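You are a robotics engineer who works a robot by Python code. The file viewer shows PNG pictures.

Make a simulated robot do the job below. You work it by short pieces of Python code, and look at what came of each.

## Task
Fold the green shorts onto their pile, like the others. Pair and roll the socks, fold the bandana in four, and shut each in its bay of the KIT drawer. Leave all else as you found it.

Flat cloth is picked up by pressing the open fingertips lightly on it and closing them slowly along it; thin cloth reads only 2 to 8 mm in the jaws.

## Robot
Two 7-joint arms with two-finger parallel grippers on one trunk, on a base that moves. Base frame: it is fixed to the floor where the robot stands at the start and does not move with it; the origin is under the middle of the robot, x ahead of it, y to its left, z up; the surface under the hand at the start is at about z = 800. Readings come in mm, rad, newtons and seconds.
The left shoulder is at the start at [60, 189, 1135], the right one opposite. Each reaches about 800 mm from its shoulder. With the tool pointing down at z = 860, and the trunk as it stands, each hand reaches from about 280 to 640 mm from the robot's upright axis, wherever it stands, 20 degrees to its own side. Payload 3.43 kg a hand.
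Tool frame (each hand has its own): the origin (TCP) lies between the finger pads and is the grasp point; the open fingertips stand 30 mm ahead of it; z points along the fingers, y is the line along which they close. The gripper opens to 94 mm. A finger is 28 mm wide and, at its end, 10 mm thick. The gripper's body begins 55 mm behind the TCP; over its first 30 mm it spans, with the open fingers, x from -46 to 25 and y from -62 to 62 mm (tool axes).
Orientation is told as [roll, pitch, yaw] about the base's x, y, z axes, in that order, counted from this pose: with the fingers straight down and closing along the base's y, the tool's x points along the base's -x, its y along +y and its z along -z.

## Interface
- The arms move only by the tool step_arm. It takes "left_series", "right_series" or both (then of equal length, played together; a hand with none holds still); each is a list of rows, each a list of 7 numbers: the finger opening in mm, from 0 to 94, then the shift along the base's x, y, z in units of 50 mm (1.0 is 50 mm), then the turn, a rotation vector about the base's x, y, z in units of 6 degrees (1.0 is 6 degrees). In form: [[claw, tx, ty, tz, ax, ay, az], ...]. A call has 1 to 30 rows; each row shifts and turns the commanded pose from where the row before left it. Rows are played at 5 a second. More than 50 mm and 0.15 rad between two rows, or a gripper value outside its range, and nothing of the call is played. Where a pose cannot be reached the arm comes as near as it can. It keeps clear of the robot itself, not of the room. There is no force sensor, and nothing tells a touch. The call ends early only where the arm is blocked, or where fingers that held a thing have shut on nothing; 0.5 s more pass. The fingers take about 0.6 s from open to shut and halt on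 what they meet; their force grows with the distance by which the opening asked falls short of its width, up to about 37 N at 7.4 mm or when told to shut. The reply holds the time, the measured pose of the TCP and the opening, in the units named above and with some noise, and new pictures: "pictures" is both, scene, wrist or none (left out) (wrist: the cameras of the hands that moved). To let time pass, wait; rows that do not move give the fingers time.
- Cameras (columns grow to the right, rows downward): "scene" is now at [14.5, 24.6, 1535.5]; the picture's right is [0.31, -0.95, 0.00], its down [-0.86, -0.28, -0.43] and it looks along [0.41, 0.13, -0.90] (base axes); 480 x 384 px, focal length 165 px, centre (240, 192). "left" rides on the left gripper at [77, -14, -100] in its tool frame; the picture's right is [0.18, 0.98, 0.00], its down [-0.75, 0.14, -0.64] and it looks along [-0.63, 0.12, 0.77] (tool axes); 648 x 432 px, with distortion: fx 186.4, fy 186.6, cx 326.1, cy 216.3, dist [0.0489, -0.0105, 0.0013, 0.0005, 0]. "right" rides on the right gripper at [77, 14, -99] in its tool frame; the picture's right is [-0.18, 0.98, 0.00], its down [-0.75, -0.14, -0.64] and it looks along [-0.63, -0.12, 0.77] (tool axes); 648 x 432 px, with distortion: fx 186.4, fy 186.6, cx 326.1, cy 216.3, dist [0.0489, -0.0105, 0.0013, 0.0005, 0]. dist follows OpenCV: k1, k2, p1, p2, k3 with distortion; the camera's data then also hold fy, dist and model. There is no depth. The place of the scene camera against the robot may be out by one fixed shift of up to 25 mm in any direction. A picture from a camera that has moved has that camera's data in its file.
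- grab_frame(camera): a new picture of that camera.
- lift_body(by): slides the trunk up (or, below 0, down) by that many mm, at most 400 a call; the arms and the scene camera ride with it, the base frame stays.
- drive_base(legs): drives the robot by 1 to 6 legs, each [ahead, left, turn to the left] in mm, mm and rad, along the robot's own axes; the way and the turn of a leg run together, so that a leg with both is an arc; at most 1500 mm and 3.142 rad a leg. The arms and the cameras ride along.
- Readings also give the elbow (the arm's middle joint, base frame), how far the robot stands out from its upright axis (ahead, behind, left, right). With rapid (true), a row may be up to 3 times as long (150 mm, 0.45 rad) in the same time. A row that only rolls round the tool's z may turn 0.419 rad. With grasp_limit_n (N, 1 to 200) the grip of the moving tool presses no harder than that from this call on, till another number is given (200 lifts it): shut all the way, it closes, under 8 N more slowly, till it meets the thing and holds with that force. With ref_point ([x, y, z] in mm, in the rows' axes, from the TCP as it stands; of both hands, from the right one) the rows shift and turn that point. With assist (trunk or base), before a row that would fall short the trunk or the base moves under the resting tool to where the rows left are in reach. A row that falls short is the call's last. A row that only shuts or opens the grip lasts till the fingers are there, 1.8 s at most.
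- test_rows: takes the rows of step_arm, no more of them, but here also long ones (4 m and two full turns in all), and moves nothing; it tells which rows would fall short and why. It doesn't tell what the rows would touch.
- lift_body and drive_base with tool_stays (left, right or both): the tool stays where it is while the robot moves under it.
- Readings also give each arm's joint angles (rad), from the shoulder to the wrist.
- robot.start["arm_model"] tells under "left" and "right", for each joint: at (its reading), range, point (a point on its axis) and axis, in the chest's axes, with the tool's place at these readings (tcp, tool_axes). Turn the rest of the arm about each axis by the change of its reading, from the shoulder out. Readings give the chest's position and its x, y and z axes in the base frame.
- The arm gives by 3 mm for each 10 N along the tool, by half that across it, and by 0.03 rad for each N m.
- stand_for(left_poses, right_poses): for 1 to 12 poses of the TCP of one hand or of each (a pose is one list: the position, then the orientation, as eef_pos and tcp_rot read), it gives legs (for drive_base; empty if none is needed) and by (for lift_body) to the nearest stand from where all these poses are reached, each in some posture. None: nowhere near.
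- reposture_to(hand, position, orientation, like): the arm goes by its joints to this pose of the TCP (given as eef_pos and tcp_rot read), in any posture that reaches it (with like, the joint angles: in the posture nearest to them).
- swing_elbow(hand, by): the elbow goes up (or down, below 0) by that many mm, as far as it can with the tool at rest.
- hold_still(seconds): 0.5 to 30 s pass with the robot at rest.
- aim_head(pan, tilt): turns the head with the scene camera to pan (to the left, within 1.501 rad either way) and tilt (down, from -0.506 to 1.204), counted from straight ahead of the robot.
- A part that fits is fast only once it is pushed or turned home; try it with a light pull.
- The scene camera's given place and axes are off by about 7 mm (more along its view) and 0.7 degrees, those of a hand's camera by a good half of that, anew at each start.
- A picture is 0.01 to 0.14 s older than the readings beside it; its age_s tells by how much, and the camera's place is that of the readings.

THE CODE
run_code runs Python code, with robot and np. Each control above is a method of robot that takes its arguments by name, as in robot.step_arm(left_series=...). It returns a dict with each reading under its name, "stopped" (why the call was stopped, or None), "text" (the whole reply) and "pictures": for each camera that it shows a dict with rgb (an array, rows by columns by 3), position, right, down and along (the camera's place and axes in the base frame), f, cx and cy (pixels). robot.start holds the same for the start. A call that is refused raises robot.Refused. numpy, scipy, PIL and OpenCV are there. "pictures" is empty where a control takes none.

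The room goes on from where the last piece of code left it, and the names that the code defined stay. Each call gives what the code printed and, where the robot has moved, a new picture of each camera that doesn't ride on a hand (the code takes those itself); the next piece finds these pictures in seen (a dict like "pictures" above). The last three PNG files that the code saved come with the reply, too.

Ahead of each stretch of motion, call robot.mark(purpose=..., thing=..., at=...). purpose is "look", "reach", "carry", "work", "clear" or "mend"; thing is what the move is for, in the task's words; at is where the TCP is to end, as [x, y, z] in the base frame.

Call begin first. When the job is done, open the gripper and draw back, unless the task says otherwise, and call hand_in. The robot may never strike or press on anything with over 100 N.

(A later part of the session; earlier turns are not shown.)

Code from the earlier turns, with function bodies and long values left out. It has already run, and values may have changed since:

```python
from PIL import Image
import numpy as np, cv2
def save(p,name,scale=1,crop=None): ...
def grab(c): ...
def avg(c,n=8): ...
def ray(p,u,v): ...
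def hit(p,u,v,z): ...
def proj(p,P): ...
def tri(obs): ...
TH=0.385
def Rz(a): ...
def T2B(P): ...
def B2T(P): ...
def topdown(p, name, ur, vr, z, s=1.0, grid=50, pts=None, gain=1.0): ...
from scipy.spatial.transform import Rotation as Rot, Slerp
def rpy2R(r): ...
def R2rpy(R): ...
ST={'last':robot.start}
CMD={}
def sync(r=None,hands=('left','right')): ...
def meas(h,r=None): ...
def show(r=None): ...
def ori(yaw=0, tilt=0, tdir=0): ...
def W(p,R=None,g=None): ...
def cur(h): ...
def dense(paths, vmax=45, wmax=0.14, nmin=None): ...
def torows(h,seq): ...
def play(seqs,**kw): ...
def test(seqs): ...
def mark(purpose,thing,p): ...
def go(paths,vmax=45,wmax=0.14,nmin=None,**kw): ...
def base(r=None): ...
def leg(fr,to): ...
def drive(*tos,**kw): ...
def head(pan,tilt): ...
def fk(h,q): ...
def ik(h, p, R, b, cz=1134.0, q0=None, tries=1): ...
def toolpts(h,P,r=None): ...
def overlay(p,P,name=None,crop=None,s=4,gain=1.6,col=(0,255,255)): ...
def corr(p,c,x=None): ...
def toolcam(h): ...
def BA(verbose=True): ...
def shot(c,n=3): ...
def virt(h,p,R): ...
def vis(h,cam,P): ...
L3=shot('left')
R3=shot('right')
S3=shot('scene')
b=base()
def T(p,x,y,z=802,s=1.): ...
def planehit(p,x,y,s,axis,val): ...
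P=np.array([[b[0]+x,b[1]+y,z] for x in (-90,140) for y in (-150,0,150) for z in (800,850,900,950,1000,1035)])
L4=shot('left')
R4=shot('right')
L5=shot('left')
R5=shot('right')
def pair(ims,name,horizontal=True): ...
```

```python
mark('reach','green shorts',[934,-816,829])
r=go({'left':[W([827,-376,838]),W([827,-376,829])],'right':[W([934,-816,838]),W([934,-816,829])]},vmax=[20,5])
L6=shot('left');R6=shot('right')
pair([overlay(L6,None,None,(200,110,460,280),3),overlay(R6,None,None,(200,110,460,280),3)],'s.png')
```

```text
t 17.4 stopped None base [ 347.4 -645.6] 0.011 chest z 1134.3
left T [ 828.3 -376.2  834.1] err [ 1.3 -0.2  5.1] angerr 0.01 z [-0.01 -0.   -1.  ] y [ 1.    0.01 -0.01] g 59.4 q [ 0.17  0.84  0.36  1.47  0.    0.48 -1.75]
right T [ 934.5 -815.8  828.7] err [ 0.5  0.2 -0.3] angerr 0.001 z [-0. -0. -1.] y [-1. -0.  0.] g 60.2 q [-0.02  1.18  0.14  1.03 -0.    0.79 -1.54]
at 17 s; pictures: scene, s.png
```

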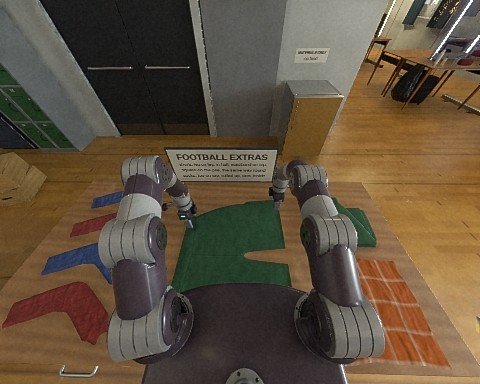

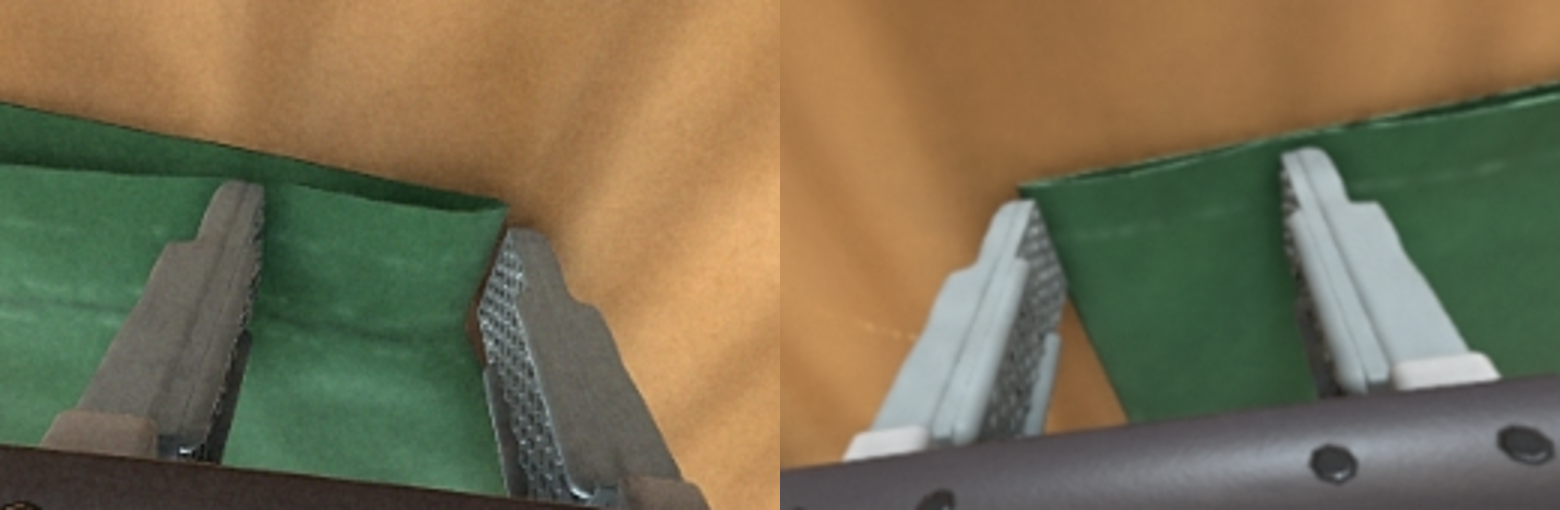

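```python
r=go({'left':[W([827,-376,832])],'right':[W([934,-816,825])]})
```

```text
t 17.9 stopped None base [ 347.4 -645.6] 0.011 chest z 1134.3
left T [ 828.  -376.2  834.4] err [ 1.  -0.2  2.4] angerr 0.005 z [-0.01 -0.   -1.  ] y [ 1.    0.01 -0.01] g 59.1 q [ 0.17  0.84  0.36  1.47  0.    0.48 -1.75]
right T [ 934.5 -815.3  828. ] err [0.5 0.7 3. ] angerr 0.004 z [-0.   -0.01 -1.  ] y [-1. -0.  0.] g 59.9 q [-0.02  1.18  0.14  1.03 -0.01  0.79 -1.53]
at 18 s; pictures: scene
```

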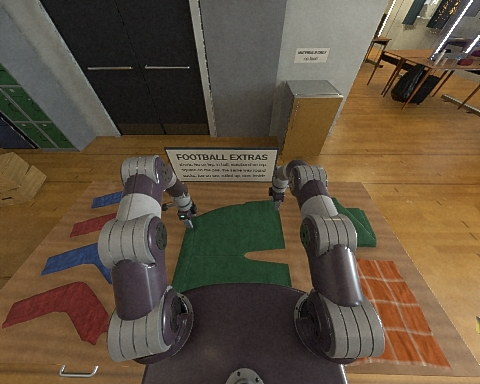

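```python
mark('work','green shorts',[916,-816,826])
r=go({'left':[W([815,-376,832.5],None,26)],'right':[W([922,-816,826],None,26)]},nmin=[6])
def wr(name='s.png',crop=(170,90,490,300),s=2.4,gain=1.6):
    global LL,RR
    LL=shot('left',2);RR=shot('right',2)
    pair([overlay(LL,None,None,crop,s,gain),overlay(RR,None,None,crop,s,gain)],name)
wr()
```

```text
t 19.4 stopped None base [ 347.4 -645.6] 0.011 chest z 1134.3
left T [ 817.1 -376.3  834.7] err [ 2.1 -0.3  2.2] angerr 0.005 z [-0. -0. -1.] y [ 1.    0.01 -0.  ] g 24.3 q [ 0.18  0.8   0.39  1.52  0.01  0.44 -1.76]
right T [ 923.9 -814.5  828.3] err [1.9 1.5 2.3] angerr 0.005 z [ 0.   -0.01 -1.  ] y [-1. -0. -0.] g 25.1 q [-0.03  1.13  0.18  1.1  -0.01  0.74 -1.53]
at 19 s; pictures: scene, s.png
```

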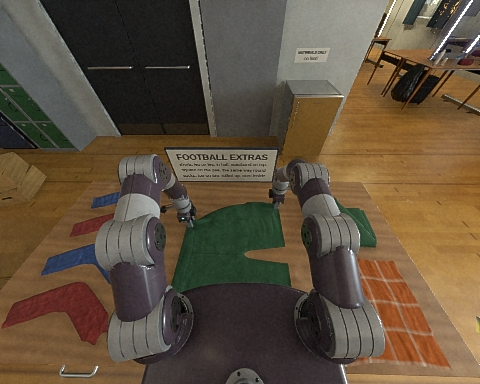

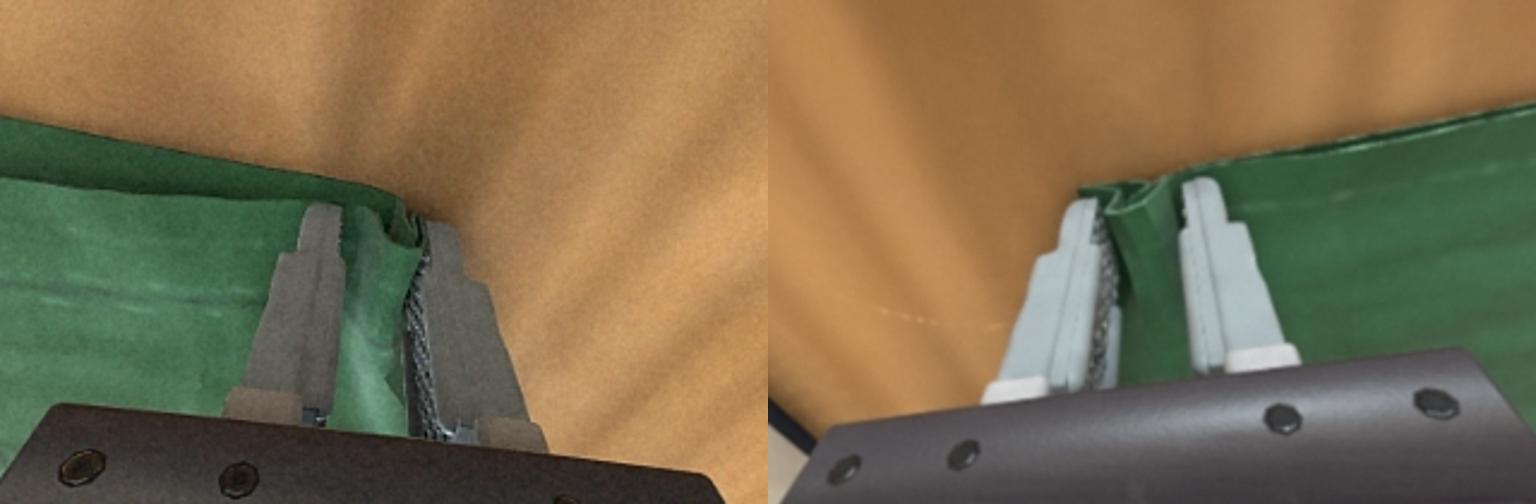

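```python
r=go({'left':[W([808,-376,832.5],None,0),W([808,-376,832.5],None,0)],'right':[W([915,-816,826],None,0),W([915,-816,826],None,0)]},nmin=[4,2])
wr('s2.png')
mark('work','green shorts',[840,-816,925])
r=go({'left':[W([770,-377,895])],'right':[W([845,-815,925])]},vmax=25)
wr()
S=shot('scene');overlay(S,None,'s3.png',(120,130,380,320),4,1.5)
```

```text
t 20.7 stopped None base [ 347.4 -645.6] 0.011 chest z 1134.3
left T [ 809.5 -376.8  835.1] err [ 1.5 -0.8  2.6] angerr 0.007 z [ 0.  0. -1.] y [1.   0.01 0.  ] g 8.4 q [ 0.18  0.78  0.4   1.55  0.    0.4  -1.76]
right T [ 916.9 -814.8  828.1] err [1.9 1.2 2.1] angerr 0.004 z [ 0.   -0.01 -1.  ] y [-1. -0.  0.] g 9.5 q [-0.03  1.1   0.19  1.14 -0.01  0.71 -1.53]
t 22.2 stopped None base [ 347.3 -645.6] 0.011 chest z 1134.2
left T [ 769.4 -377.3  894.5] err [-0.6 -0.3 -0.5] angerr 0.005 z [-0.  0. -1.] y [1.   0.01 0.  ] g 8.1 q [ 0.2   0.53  0.43  1.76 -0.    0.42 -1.77]
right T [ 845.  -814.1  925.4] err [-0.   0.9  0.4] angerr 0.004 z [-0.   -0.01 -1.  ] y [-1. -0.  0.] g 9.2 q [-0.03  0.65  0.29  1.55 -0.01  0.65 -1.52]
at 23 s; pictures: scene, s2.png, s.png, s3.png
```

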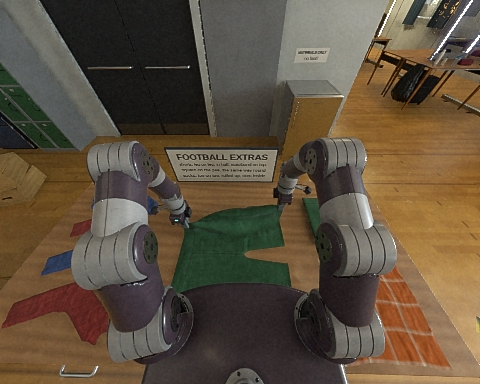

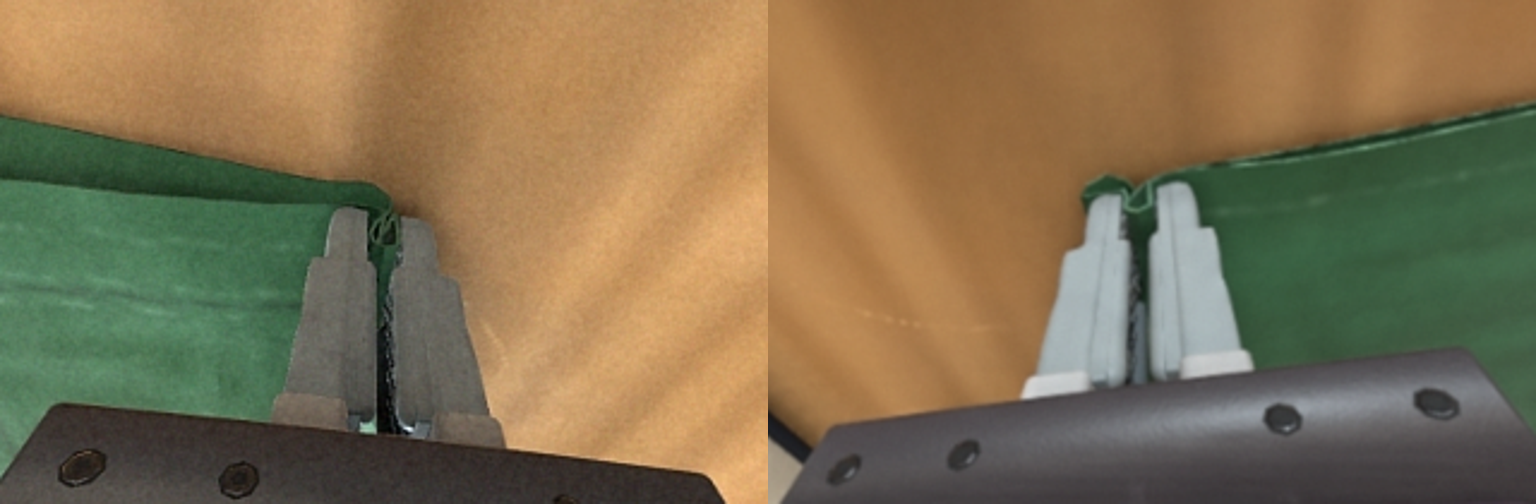

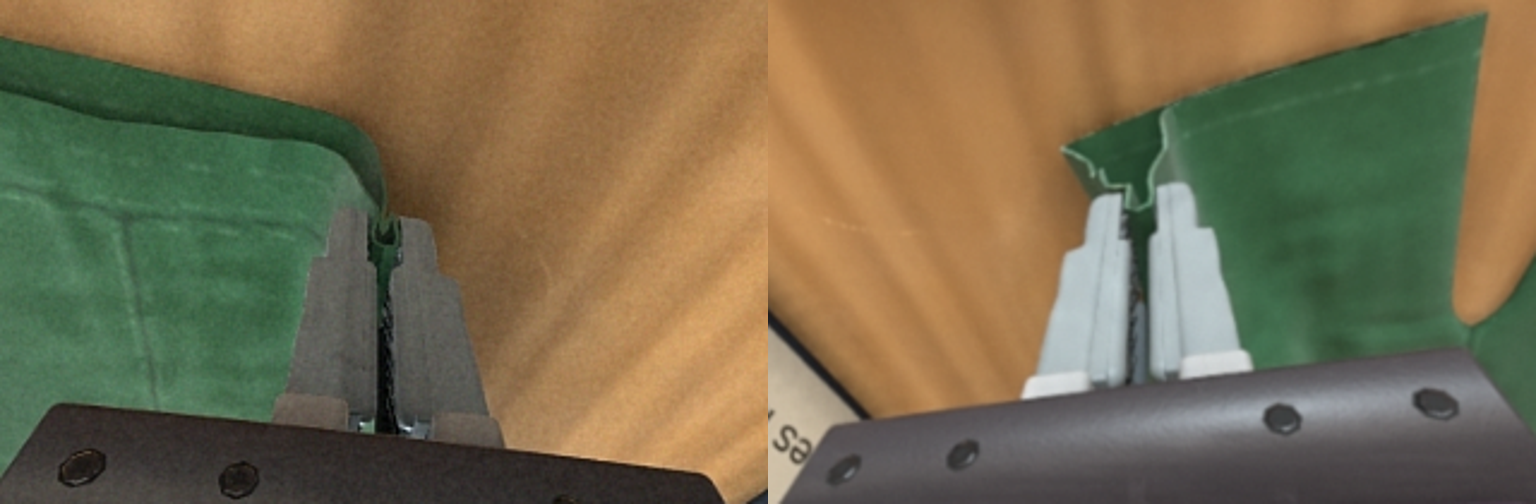

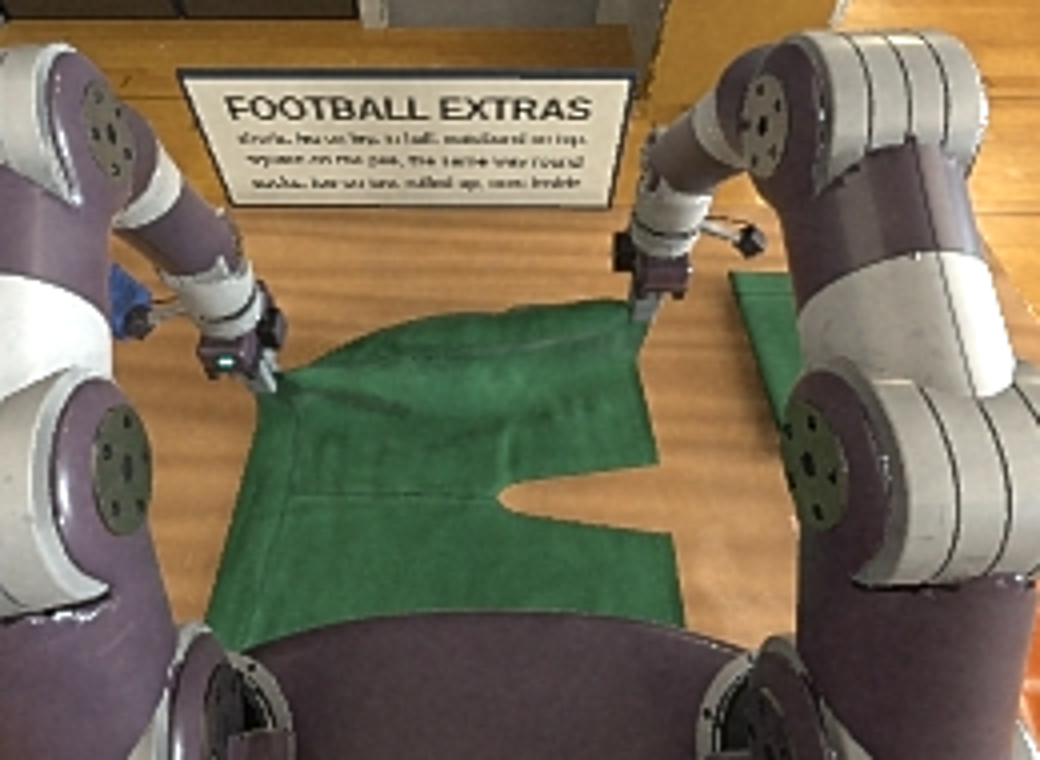

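```python
RR=shot('right',6)
overlay(RR,None,'r.png',(230,60,490,240),5.5,2.0)
for xy in [(1062,150),(1170,105),(1138,208),(1487,12),(1100,183)]:
    x=170+(xy[0]-768)/2.4;y=90+xy[1]/2.4
    print(xy,planehit(RR,x,y,1,1,-833).round(),T(RR,x,y))
```

```text
(1062, 150) [ 872. -833.  862.] [ 887.1 -812.8  802. ]
(1170, 105) [ 832. -833.  835.] [ 831.8 -823.4  802. ]
(1138, 208) [ 844. -833.  915.] [ 856.6 -775.1  802. ]
(1487, 12) [ 703. -833.  804.] [ 702.  -832.5  802. ]
(1100, 183) [ 856. -833.  895.] [ 873.1 -792.7  802. ]
at 23 s; pictures: r.png
```

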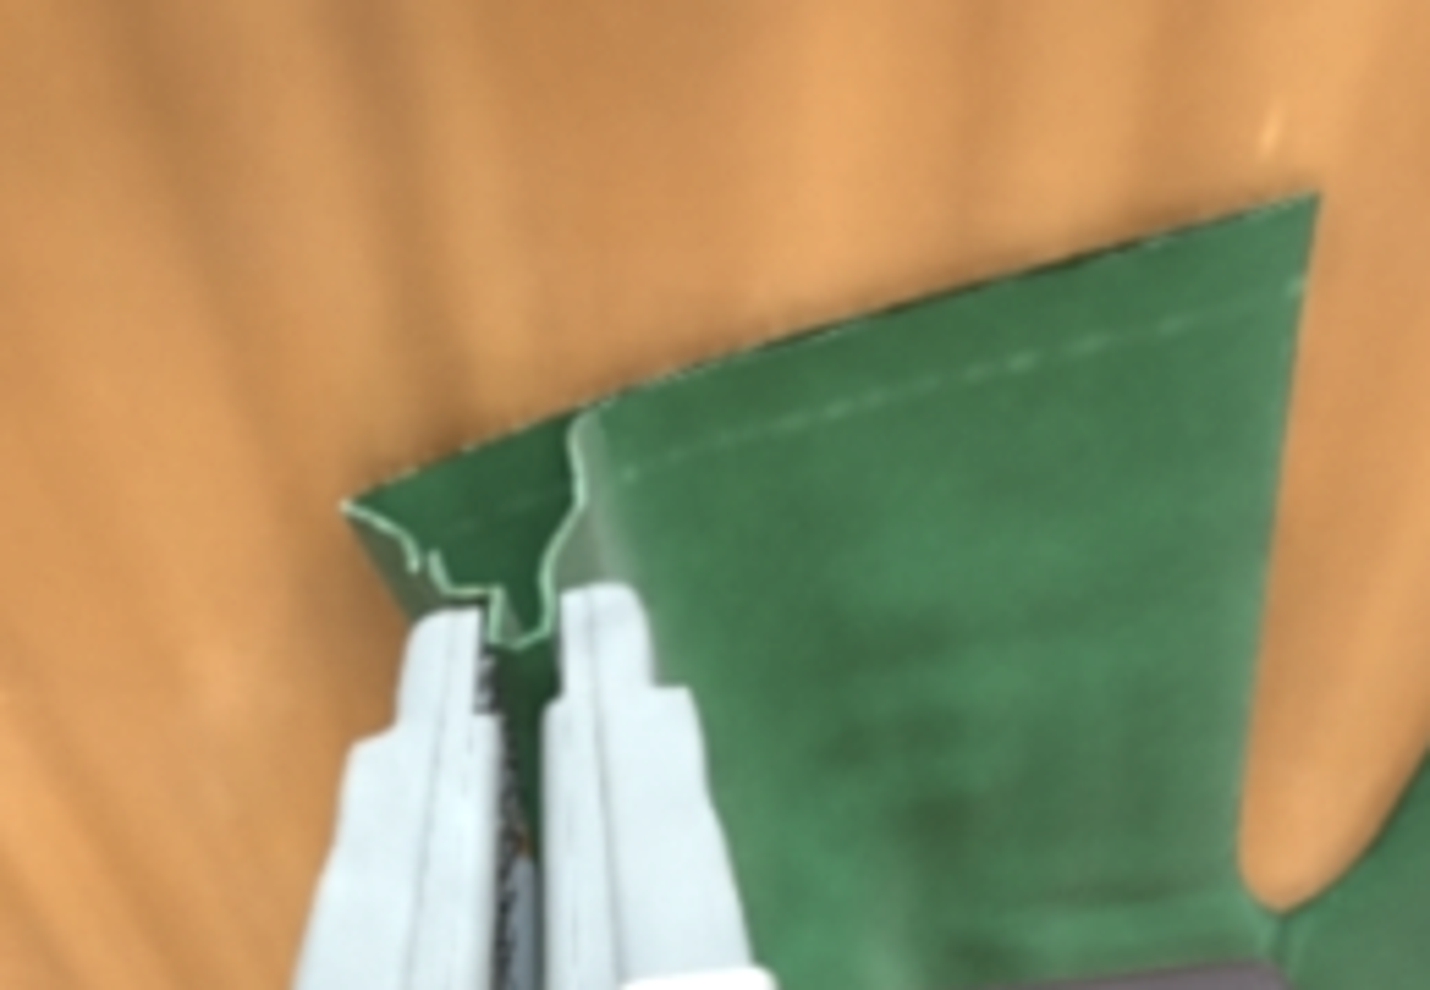

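```python
def tip2tcp(tip,R,d=30): return np.array(tip,float)-d*R[:,2]
for lean in (10,20,25):
  for bb in [(347,-645,0),(40,-645,0),(0,-645,0)]:
    for h,tip,yaw in (('left',[665,-377,950],-90),('right',[665,-815,1025],90)):
        R=ori(yaw,lean,0);e,q=ik(h,tip2tcp(tip,R),R,bb,tries=2);print(lean,bb[0],h,round(e,1),q.round(2))
for lean in (35,45,55):
  for bb in [(40,-645,0),(0,-645,0)]:
    for h,tip,yaw in (('left',[510,-377,820],-90),('right',[395,-815,820],90)):
        R=ori(yaw,lean,0);e,q=ik(h,tip2tcp(tip,R),R,bb,tries=2);print(lean,bb[0],h,round(e,1),q.round(2),fk(h,q)[2][5].round())
```

```text
10 347 left 0.0 [ 0.35 -0.06  0.55  2.25  0.25  0.25 -2.16]
10 347 right 0.0 [-0.09 -0.17  0.28  2.36 -0.03  0.51 -1.45]
10 40 left 0.0 [ 0.15  0.93  0.09  1.08  0.03  0.88 -1.74]
10 40 right 8.7 [-0.04  0.92 -0.21  1.29 -0.01  0.94 -1.53]
10 0 left 9.6 [ 0.14  1.19 -0.22  1.02  0.03  0.94 -1.73]
10 0 right 23.3 [-0.04  1.01 -0.21  1.13 -0.01  0.94 -1.53]
20 347 left 1.7 [ 0.42 -0.29  0.81  2.23  1.02  0.16 -2.98]
20 347 right 0.0 [-0.11 -0.29  0.32  2.48 -0.14  0.29 -1.33]
20 40 left 0.0 [ 0.16  0.77  0.19  1.28  0.11  0.56 -1.81]
20 40 right 0.0 [-0.04  0.66  0.12  1.3  -0.02  0.71 -1.51]
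20 0 left 0.0 [ 0.15  0.94  0.1   1.07  0.08  0.69 -1.78]
20 0 right 0.0 [-0.04  0.84  0.04  1.07 -0.02  0.84 -1.52]
25 347 left 0.0 [ 0.46  0.02  0.41  2.55 -0.71 -0.29 -1.31]
25 347 right 4.9 [-0.13 -0.29  0.31  2.55 -0.31  0.18 -1.15]
25 40 left 0.0 [ 0.17  0.7   0.25  1.36  0.18  0.4  -1.89]
25 40 right 0.0 [-0.04  0.59  0.17  1.39 -0.04  0.55 -1.5 ]
25 0 left 0.0 [ 0.16  0.86  0.16  1.17  0.13  0.52 -1.83]
25 0 right 0.0 [-0.04  0.76  0.09  1.19 -0.03  0.67 -1.51]
35 40 left 0.0 [ 0.28  0.57  0.71  1.84 -0.29 -0.59 -1.56] [ 335.  268. -122.]
35 40 right 0.0 [-0.12  0.31  1.07  2.06  0.09 -0.91 -1.53] [ 220. -170. -121.]
35 0 left 0.0 [ 0.25  0.65  0.61  1.75 -0.31 -0.49 -1.5 ] [ 375.  268. -122.]
35 0 right 0.0 [-0.1   0.38  0.96  2.    0.08 -0.8  -1.55] [ 260. -170. -121.]
45 40 left 0.0 [ 0.32  0.57  0.84  1.82 -0.29 -0.87 -1.61] [ 304.  268. -148.]
45 40 right 0.0 [-0.15  0.33  1.25  1.97  0.11 -1.2  -1.51] [ 189. -170. -148.]
45 0 left 0.0 [ 0.27  0.64  0.75  1.73 -0.28 -0.77 -1.56] [ 344.  268. -148.]
45 0 right 0.0 [-0.12  0.39  1.13  1.93  0.09 -1.09 -1.53] [ 229. -170. -148.]
55 40 left 0.0 [ 0.35  0.62  0.97  1.74 -0.31 -1.14 -1.64] [ 277.  268. -179.]
55 40 right 0.0 [-0.19  0.41  1.41  1.84  0.15 -1.46 -1.48] [ 163. -170. -179.]
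55 0 left 0.0 [ 0.3   0.68  0.86  1.68 -0.28 -1.04 -1.6 ] [ 317.  268. -179.]
55 0 right 0.0 [-0.14  0.46  1.28  1.81  0.11 -1.36 -1.52] [ 203. -170. -179.]
at 23 s; pictures: none, as the robot has not moved
```

```python
Rl=ori(-90,15,0);Rr=ori(90,19,0)
paths={'left':[W(tip2tcp([665,-377,948],Rl),Rl)],'right':[W(tip2tcp([665,-815,1030],Rr),Rr)]}
print(test(dense(paths,30)))
mark('work','green shorts',paths['right'][0][0])
r=go(paths,vmax=28)
r=drive((30,-645,0),tool_stays='both')
wr(crop=(0,0,648,432),s=1.2)
S=shot('scene');overlay(S,None,'s3.png',(120,130,380,320),4,1.5)
```

```text
every row is in reach
t 24.9 stopped None base [ 347.4 -645.6] 0.011 chest z 1134.9
left T [ 657.8 -377.8  977. ] err [ 0.5 -0.8  0. ] angerr 0.004 z [ 0.26  0.   -0.97] y [ 0.97 -0.    0.26] g 7.8 q [ 0.35 -0.21  0.73  2.22  0.53  0.18 -2.45]
right T [ 655.1 -814.3 1057.9] err [-0.1  0.7 -0.5] angerr 0.005 z [ 0.33 -0.   -0.94] y [-0.94 -0.   -0.33] g 9.2 q [-0.09 -0.32  0.32  2.48 -0.12  0.33 -1.36]
t 32.2 stopped None base [  33.4 -643.1] 0.006 chest z 1134.9
left T [ 659.5 -377.5  976.1] err [0. 0. 0.] angerr 0.0 z [ 0.26  0.   -0.96] y [ 0.96 -0.    0.26] g 7.8 q [ 0.15  0.85  0.16  1.14  0.05  0.73 -1.76]
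right T [ 657.3 -814.8 1057.4] err [0. 0. 0.] angerr 0.0 z [ 0.32 -0.   -0.95] y [-0.95 -0.   -0.32] g 9.2 q [-0.04  0.71  0.08  1.24 -0.02  0.78 -1.52]
at 33 s; pictures: scene, s.png, s3.png
```

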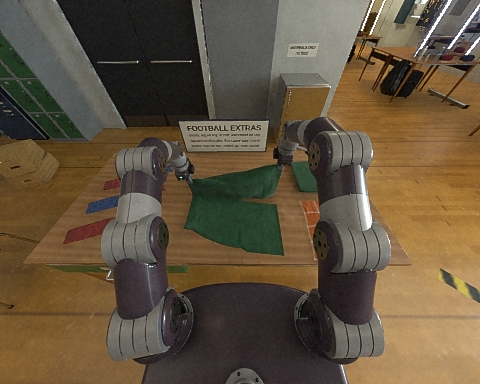

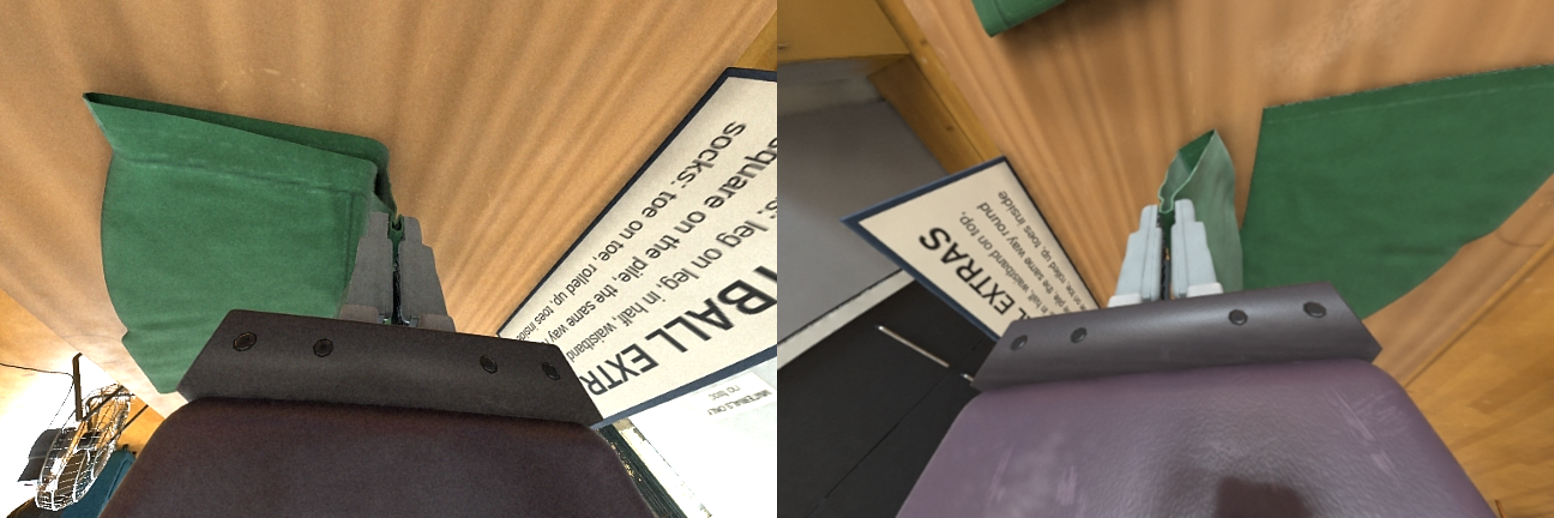

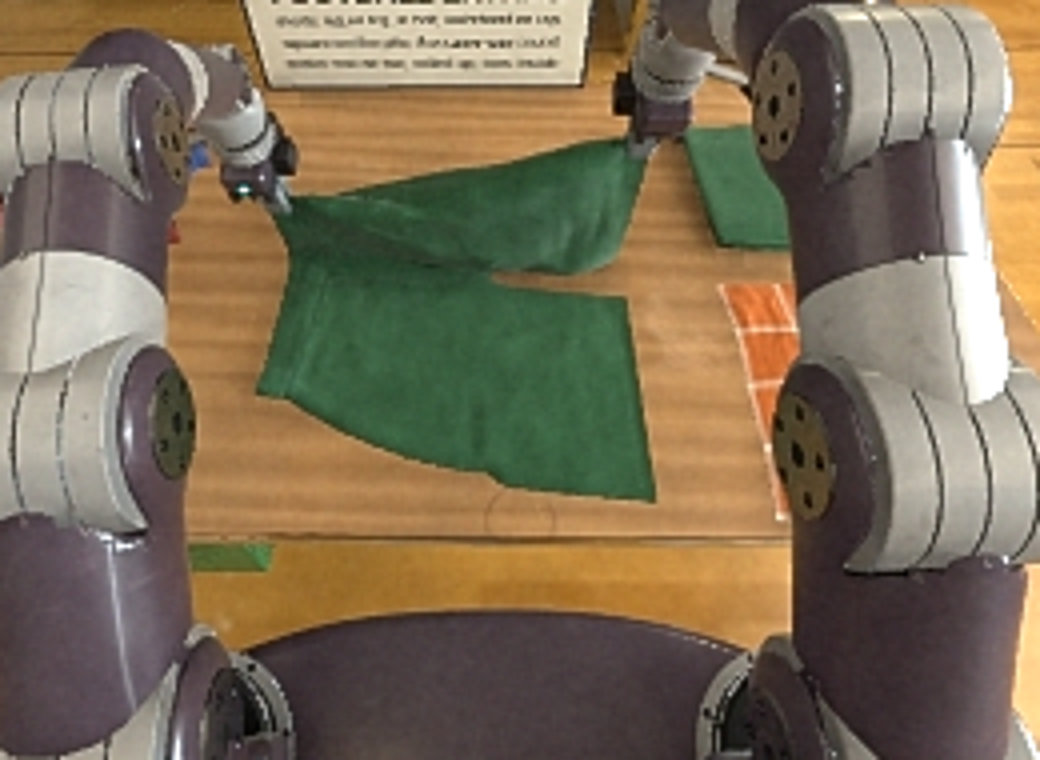

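```python
def tw(tip,R,g=None): return W(tip2tcp(tip,R),R,g)
paths={'left':[tw([590,-377,912],ori(-90,28,0)),tw([522,-377,845],ori(-90,42,0))],'right':[tw([545,-815,960],ori(90,30,0)),tw([415,-815,850],ori(90,42,0))]}
print(test(dense(paths,28)))
mark('work','green shorts',paths['right'][-1][0])
r=go(paths,vmax=28)
wr(crop=(0,0,648,432),s=1.2)
S=shot('scene');topdown(S,'s3.png',(250,800),(-950,-250),805,1.6,50,gain=1.6)
overlay(LL,None,'l.png',(130,30,450,270),4,2)
```

```text
left hand would fall short: row 11, 12, 13 (row 11: joint 3, 7 at its end (1 is at the shoulder); short by 17.0 mm and 0.052 rad; another posture of the arm reaches the last pose; with assist the robot looks for a place from which the rows are in reach)
right hand would fall short: row 8, 11, 13 (row 8: joint 2 at its end (1 is at the shoulder); short by 3.0 mm and 0.0 rad; another posture of the arm reaches the last pose; with assist the robot looks for a place from which the rows are in reach)
t 35.2 stopped None base [  33.4 -643.1] 0.006 chest z 1134.8
left T [ 554.7 -377.5  918.8] err [52.8 -0.5 51.5] angerr 0.173 z [ 0.53  0.   -0.85] y [ 0.85 -0.01  0.53] g 7.6 q [ 0.22  0.08  1.29  1.14  0.96  0.14 -2.72]
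right T [ 493.  -814.4  955.8] err [98.1  0.6 83.5] angerr 0.159 z [ 0.54 -0.   -0.84] y [-0.84  0.   -0.54] g 7.3 q [-0.06 -0.32  1.4   1.45 -0.77  0.05 -0.74]
at 35 s; pictures: scene, s.png, s3.png, l.png
```

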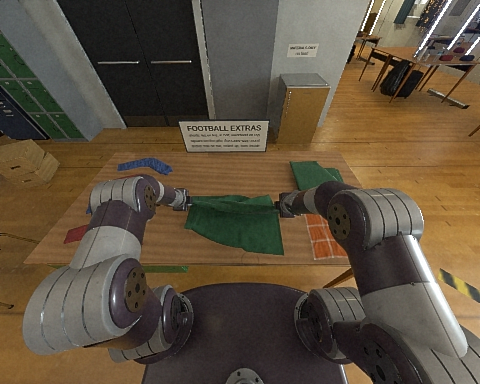

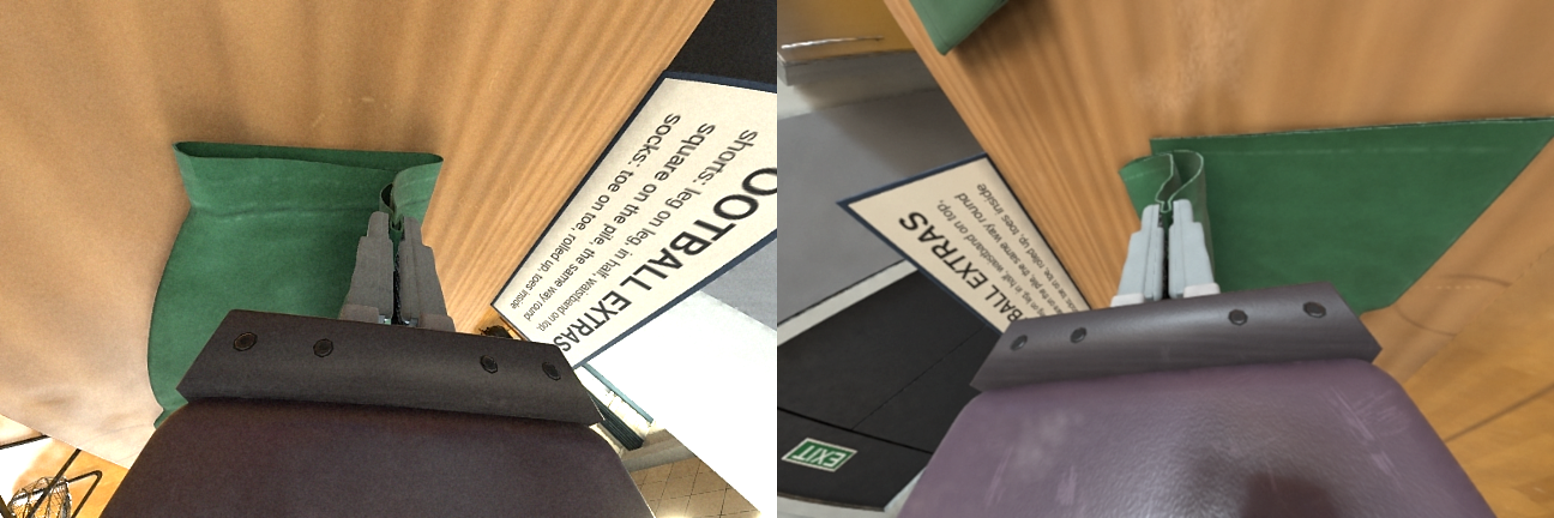

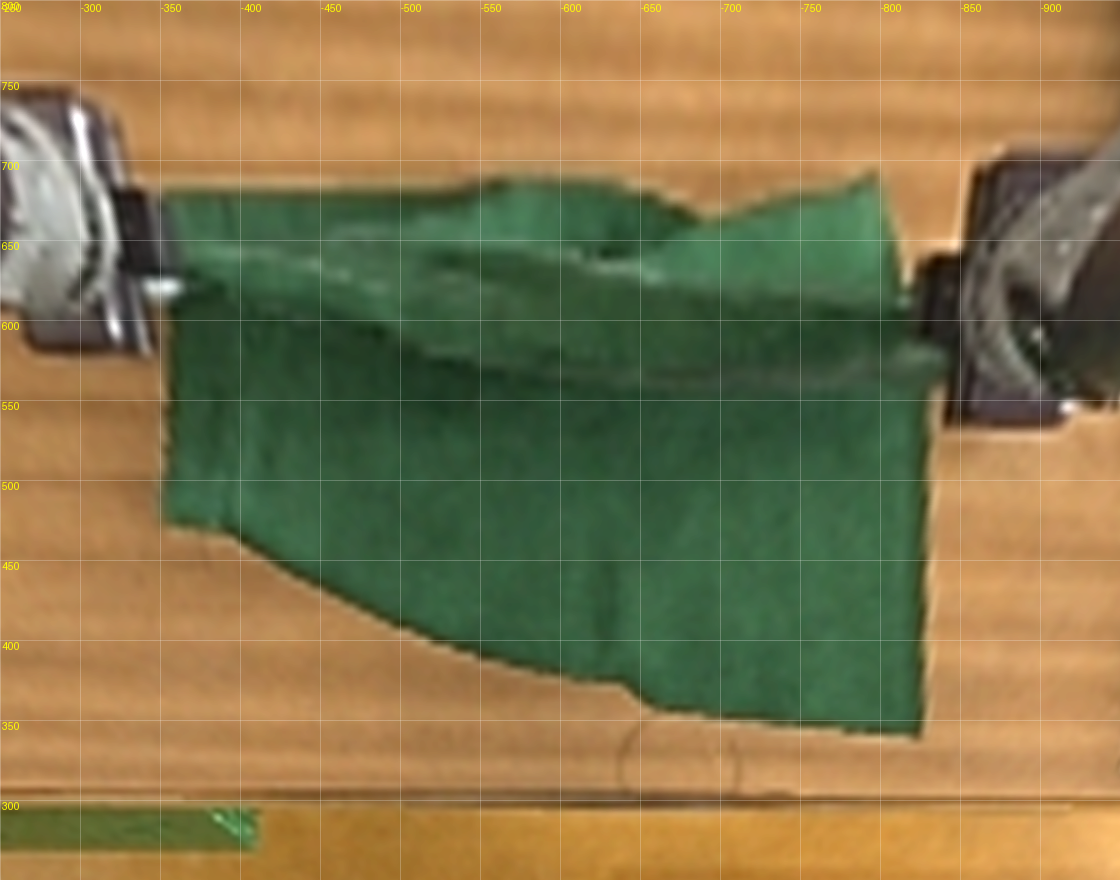

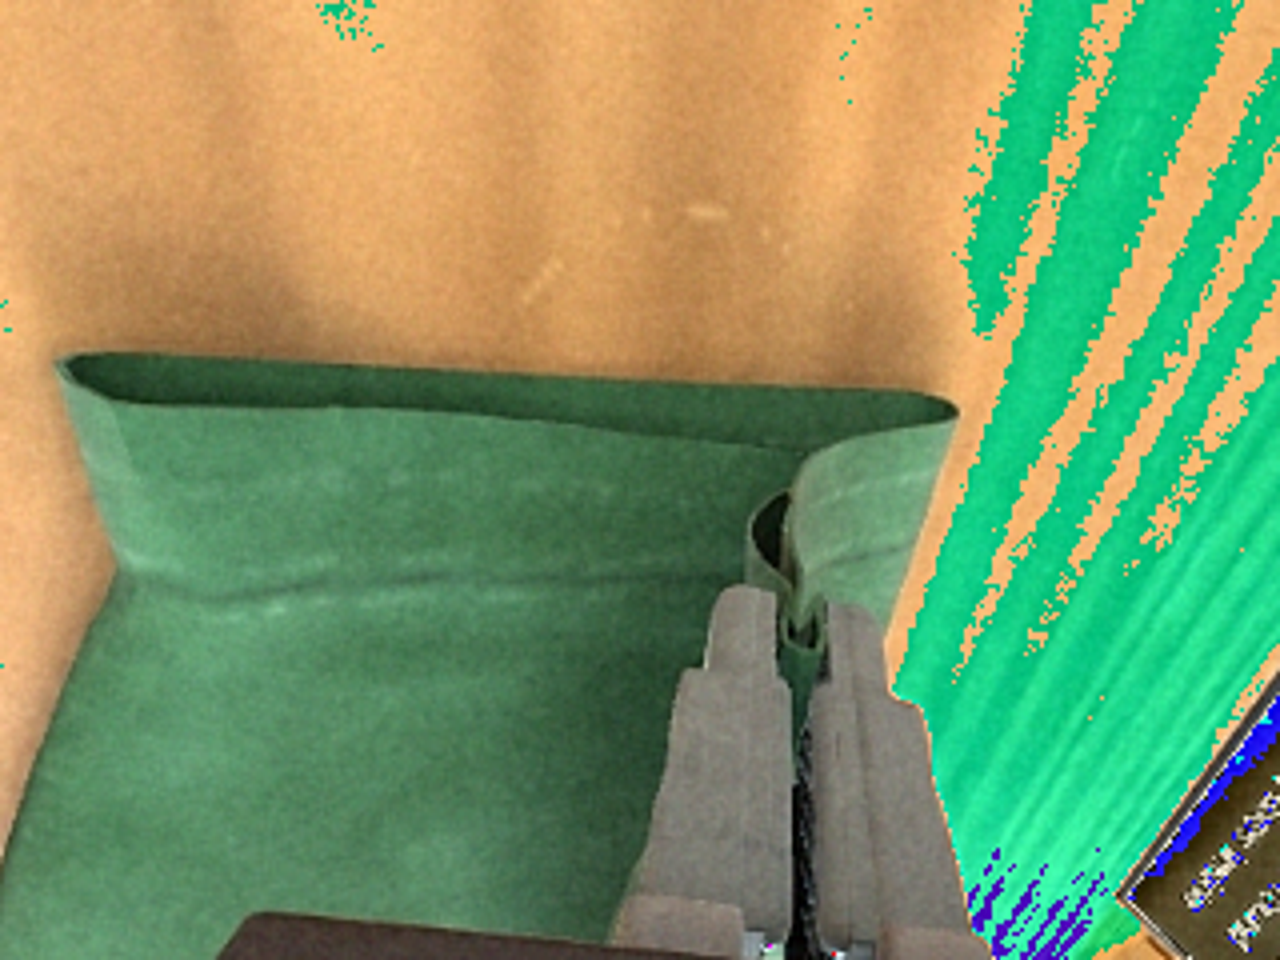

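```python
print(r['text'])
sync()
_ov=overlay
def overlay(p,P,name=None,crop=None,s=4,gain=1.6,col=(0,255,255)): return _ov(p,P,name,crop,s,float(gain),col)
def play(seqs,**kw):
    n=len(next(iter(seqs.values()))); r=None
    for a in range(0,n,30):
        args={h+'_series':torows(h,s[a:a+30]) for h,s in seqs.items()}
        r=robot.step_arm(**args,**kw); ST['last']=r; bad=False
        for h,s in seqs.items():
            p,R,g=s[a:a+30][-1]; CMD[h]=dict(p=T2B(p),R=Rz(TH)@R,g=g)
            pm,Rm=meas(h,r)
            if np.linalg.norm(pm-CMD[h]['p'])>12 or Rot.from_matrix(Rm@CMD[h]['R'].T).magnitude()>0.08: bad=True
        if r['stopped'] or bad or 'short' in r['text']:
            print('STOPPED',r['stopped'],r['text']); sync(r,list(seqs)); raise RuntimeError('move ended early')
    return r
def run(seqs,force=False,**kw):
    t=test(seqs)
    if not t.startswith('every row is in reach') and not force: raise RuntimeError(t)
    r=play(seqs,**kw);show(r);return r
def go(paths,vmax=45,wmax=0.14,nmin=None,**kw): return run(dense(paths,vmax,wmax,nmin),**kw)
def azim(h,p,b=None):
    b=b or base(); s=np.array(b[:2])+Rz(b[2])[:2,:2]@np.array([58,189 if h=='left' else -189.])
    return np.degrees(np.arctan2(p[1]-s[1],p[0]-s[0]))
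def oin(h,p,yaw,lean,b=None): return ori(yaw,lean,azim(h,p,b))
for l1,l2 in [(24,20),(26,42),(30,45),(22,12)]:
    a=[[548,-377,872],[522,-377,845]];c=[[465,-815,895],[415,-815,850]]
    paths={'left':[tw(a[0],oin('left',a[0],-90,l1)),tw(a[1],oin('left',a[1],-90,l2))],'right':[tw(c[0],oin('right',c[0],90,l1)),tw(c[1],oin('right',c[1],90,l2))]}
    print(l1,l2,test(dense(paths,28)))
```

```text
t: 35.2
left_eef_pos: [655.9, -141.5, 918.8]
left_tcp_rot: [0.56, 0.004, -1.19]
left_gripper_width: 7.6
left_joint angles: [0.215, 0.08, 1.286, 1.143, 0.963, 0.138, -2.719]
left_elbow: [398.8, -288.9, 1292.2]
right_eef_pos: [762.8, -569.6, 955.8]
right_tcp_rot: [-0.574, 0.002, 1.954]
right_gripper_width: 7.3
right_joint angles: [-0.065, -0.318, 1.4, 1.447, -0.773, 0.052, -0.744]
right_elbow: [493.2, -691.9, 1330.0]
right hand out of reach, approached as far as the arm can: row 8 (row 8: joint 2 at its end (1 is at the shoulder); short by 3.0 mm and 0.0 rad)
left joints allow a turn about the tool's z of: [0.873, -6.283]
right joints allow a turn about the tool's z of: [4.014, -4.363]
trunk travel left (down, up): [-707.0, 283.0]
robot x, y, heading: [272.5, -583.5, 0.391]
stands out: [550.0, 250.0, 370.0, 280.0]
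chest position: [271.0, -584.9, 1134.8]
chest axes: [[0.9267, 0.3758, -0.001], [-0.3758, 0.9267, -0.0002], [0.0009, 0.0006, 1.0]]
head pan, tilt: [0.0, 0.85]
24 20 every row is in reach
26 42 right hand would fall short: row 3 (row 3: joint 2 at its end (1 is at the shoulder); short by 19.0 mm and 0.07 rad; another posture of the arm reaches the last pose; with assist the robot looks for a place from which the rows are in reach)
30 45 right hand would fall short: row 3, 4, 5 (row 3: joint 2, 5 at its end (1 is at the shoulder); short by 26.0 mm and 0.087 rad; another posture of the arm reaches the last pose; with assist the robot looks for a place from which the rows are in reach)
22 12 every row is in reach
at 35 s; pictures: scene
```

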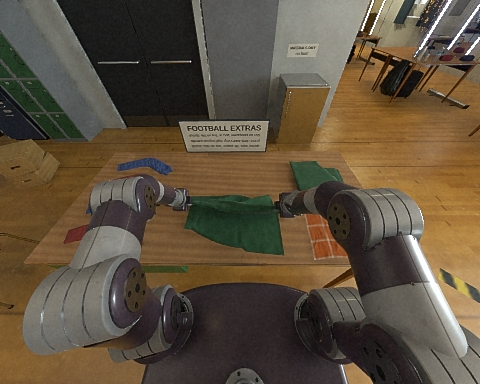

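```python
a=[[548,-377,872],[520,-377,838]];c=[[460,-816,893],[405,-818,840]]
paths={'left':[tw(a[0],ori(-90,23,0)),tw(a[1],ori(-90,17,0))],'right':[tw(c[0],ori(90,23,0)),tw(c[1],ori(90,17,0))]}
mark('work','green shorts',paths['right'][-1][0])
r=go(paths,vmax=25)
wr(crop=(0,0,648,432),s=1.2)
S=shot('scene');topdown(S,'s3.png',(250,800),(-950,-250),805,1.6,50,gain=1.6)
overlay(LL,None,'l.png',(180,30,560,270),4,1.7)
```

```text
t 37.3 stopped None base [  33.4 -643.1] 0.006 chest z 1136.7
left T [ 510.8 -376.7  866.3] err [-0.4  0.3 -0.4] angerr 0.007 z [ 0.29 -0.01 -0.96] y [0.96 0.   0.29] g 7.8 q [ 0.22  0.45  0.79  1.5   0.54  0.13 -2.31]
right T [ 396.8 -817.7  868.9] err [0.5 0.3 0.2] angerr 0.006 z [ 0.3   0.   -0.96] y [-0.96  0.   -0.3 ] g 7.3 q [-0.06 -0.22  1.45  1.59 -0.62  0.02 -0.9 ]
at 38 s; pictures: scene, s.png, s3.png, l.png
```

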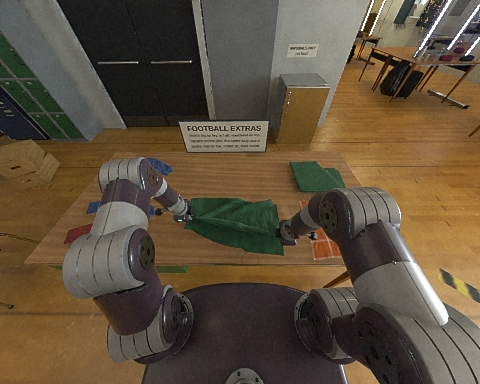

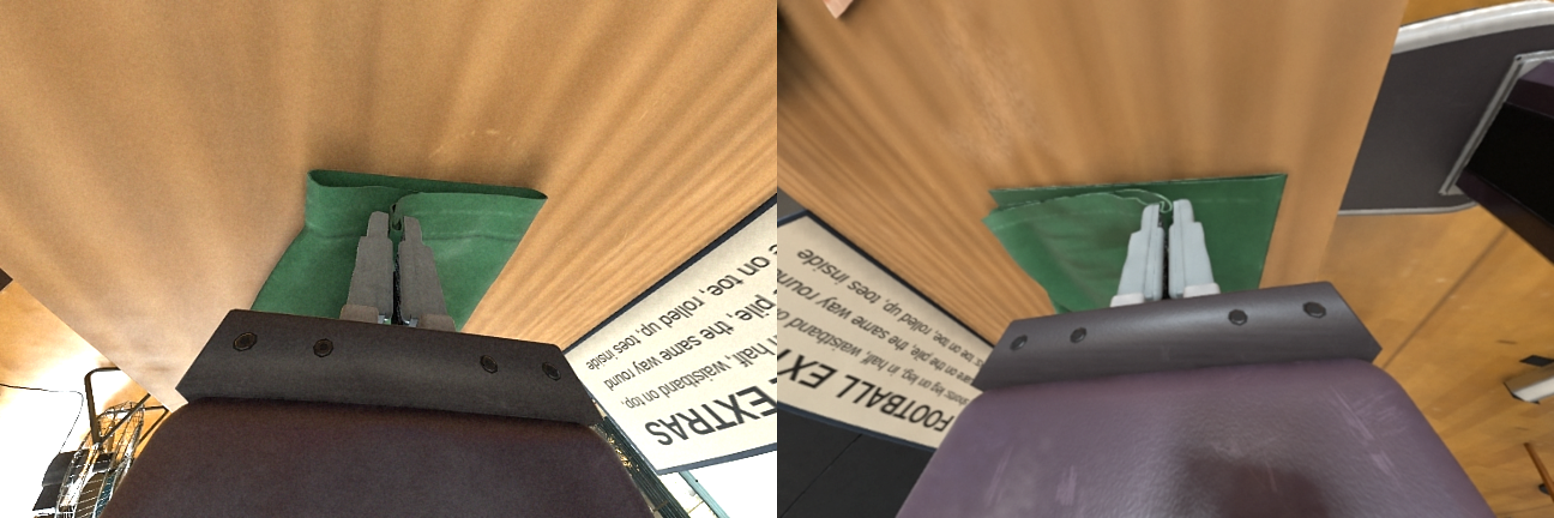

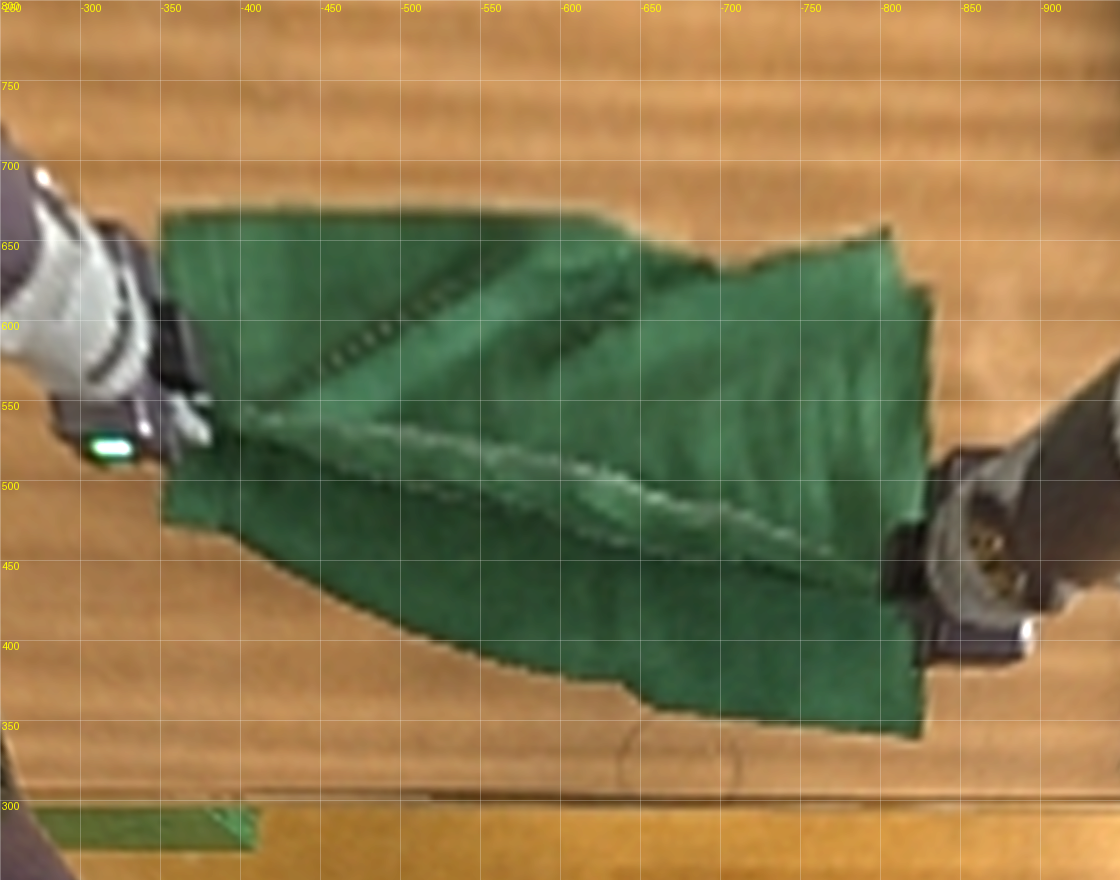

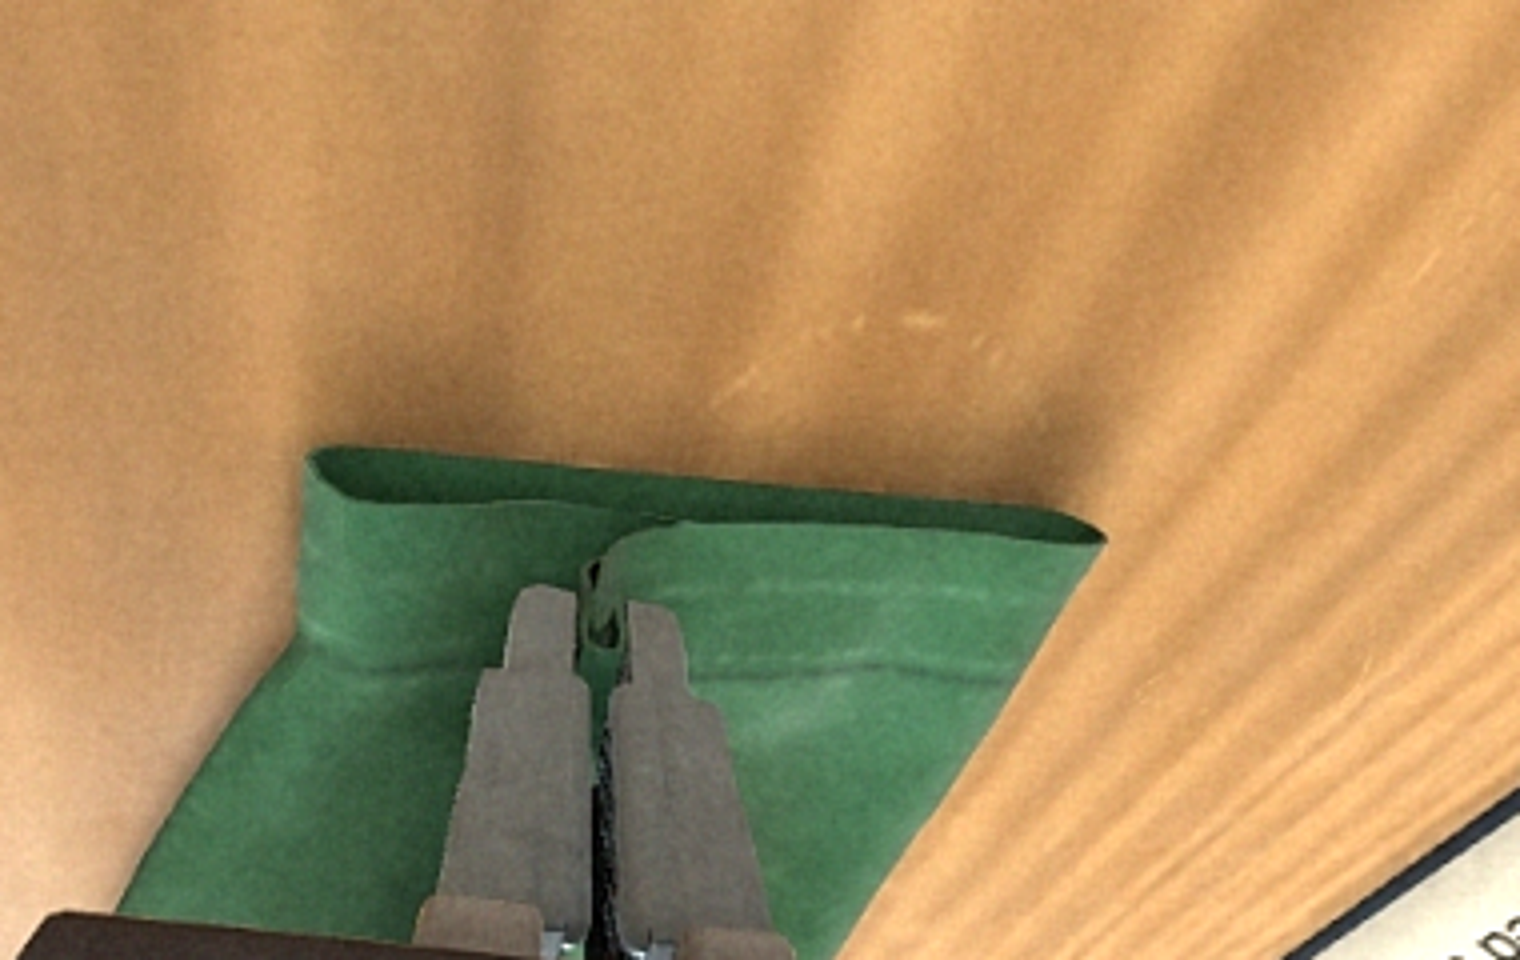

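```python
Rl=ori(-90,13,0);Rr=ori(90,13,0)
paths={'left':[tw([512,-377,826],Rl),tw([497,-377,828],Rl,40)],'right':[tw([385,-819,820],Rr),tw([370,-819,822],Rr,40)]}
mark('work','green shorts',paths['right'][-1][0])
r=go(paths,vmax=12,nmin=[2,3])
wr(crop=(140,60,520,320),s=2)
S=shot('scene');topdown(S,'s3.png',(250,800),(-950,-250),805,1.6,50,gain=1.6)
```

```text
t 39.3 stopped None base [  33.4 -643.1] 0.006 chest z 1136.6
left T [ 490.7 -377.6  856.7] err [ 0.4 -0.6 -0.5] angerr 0.006 z [ 0.22 -0.   -0.98] y [0.98 0.   0.22] g 39.7 q [ 0.22  0.54  0.64  1.63  0.4   0.13 -2.17]
right T [ 364.3 -819.   851.3] err [1.  0.  0.1] angerr 0.006 z [ 0.23  0.   -0.97] y [-0.97  0.   -0.23] g 39.7 q [-0.06 -0.21  1.48  1.63 -0.62  0.02 -0.9 ]
at 39 s; pictures: scene, s.png, s3.png
```

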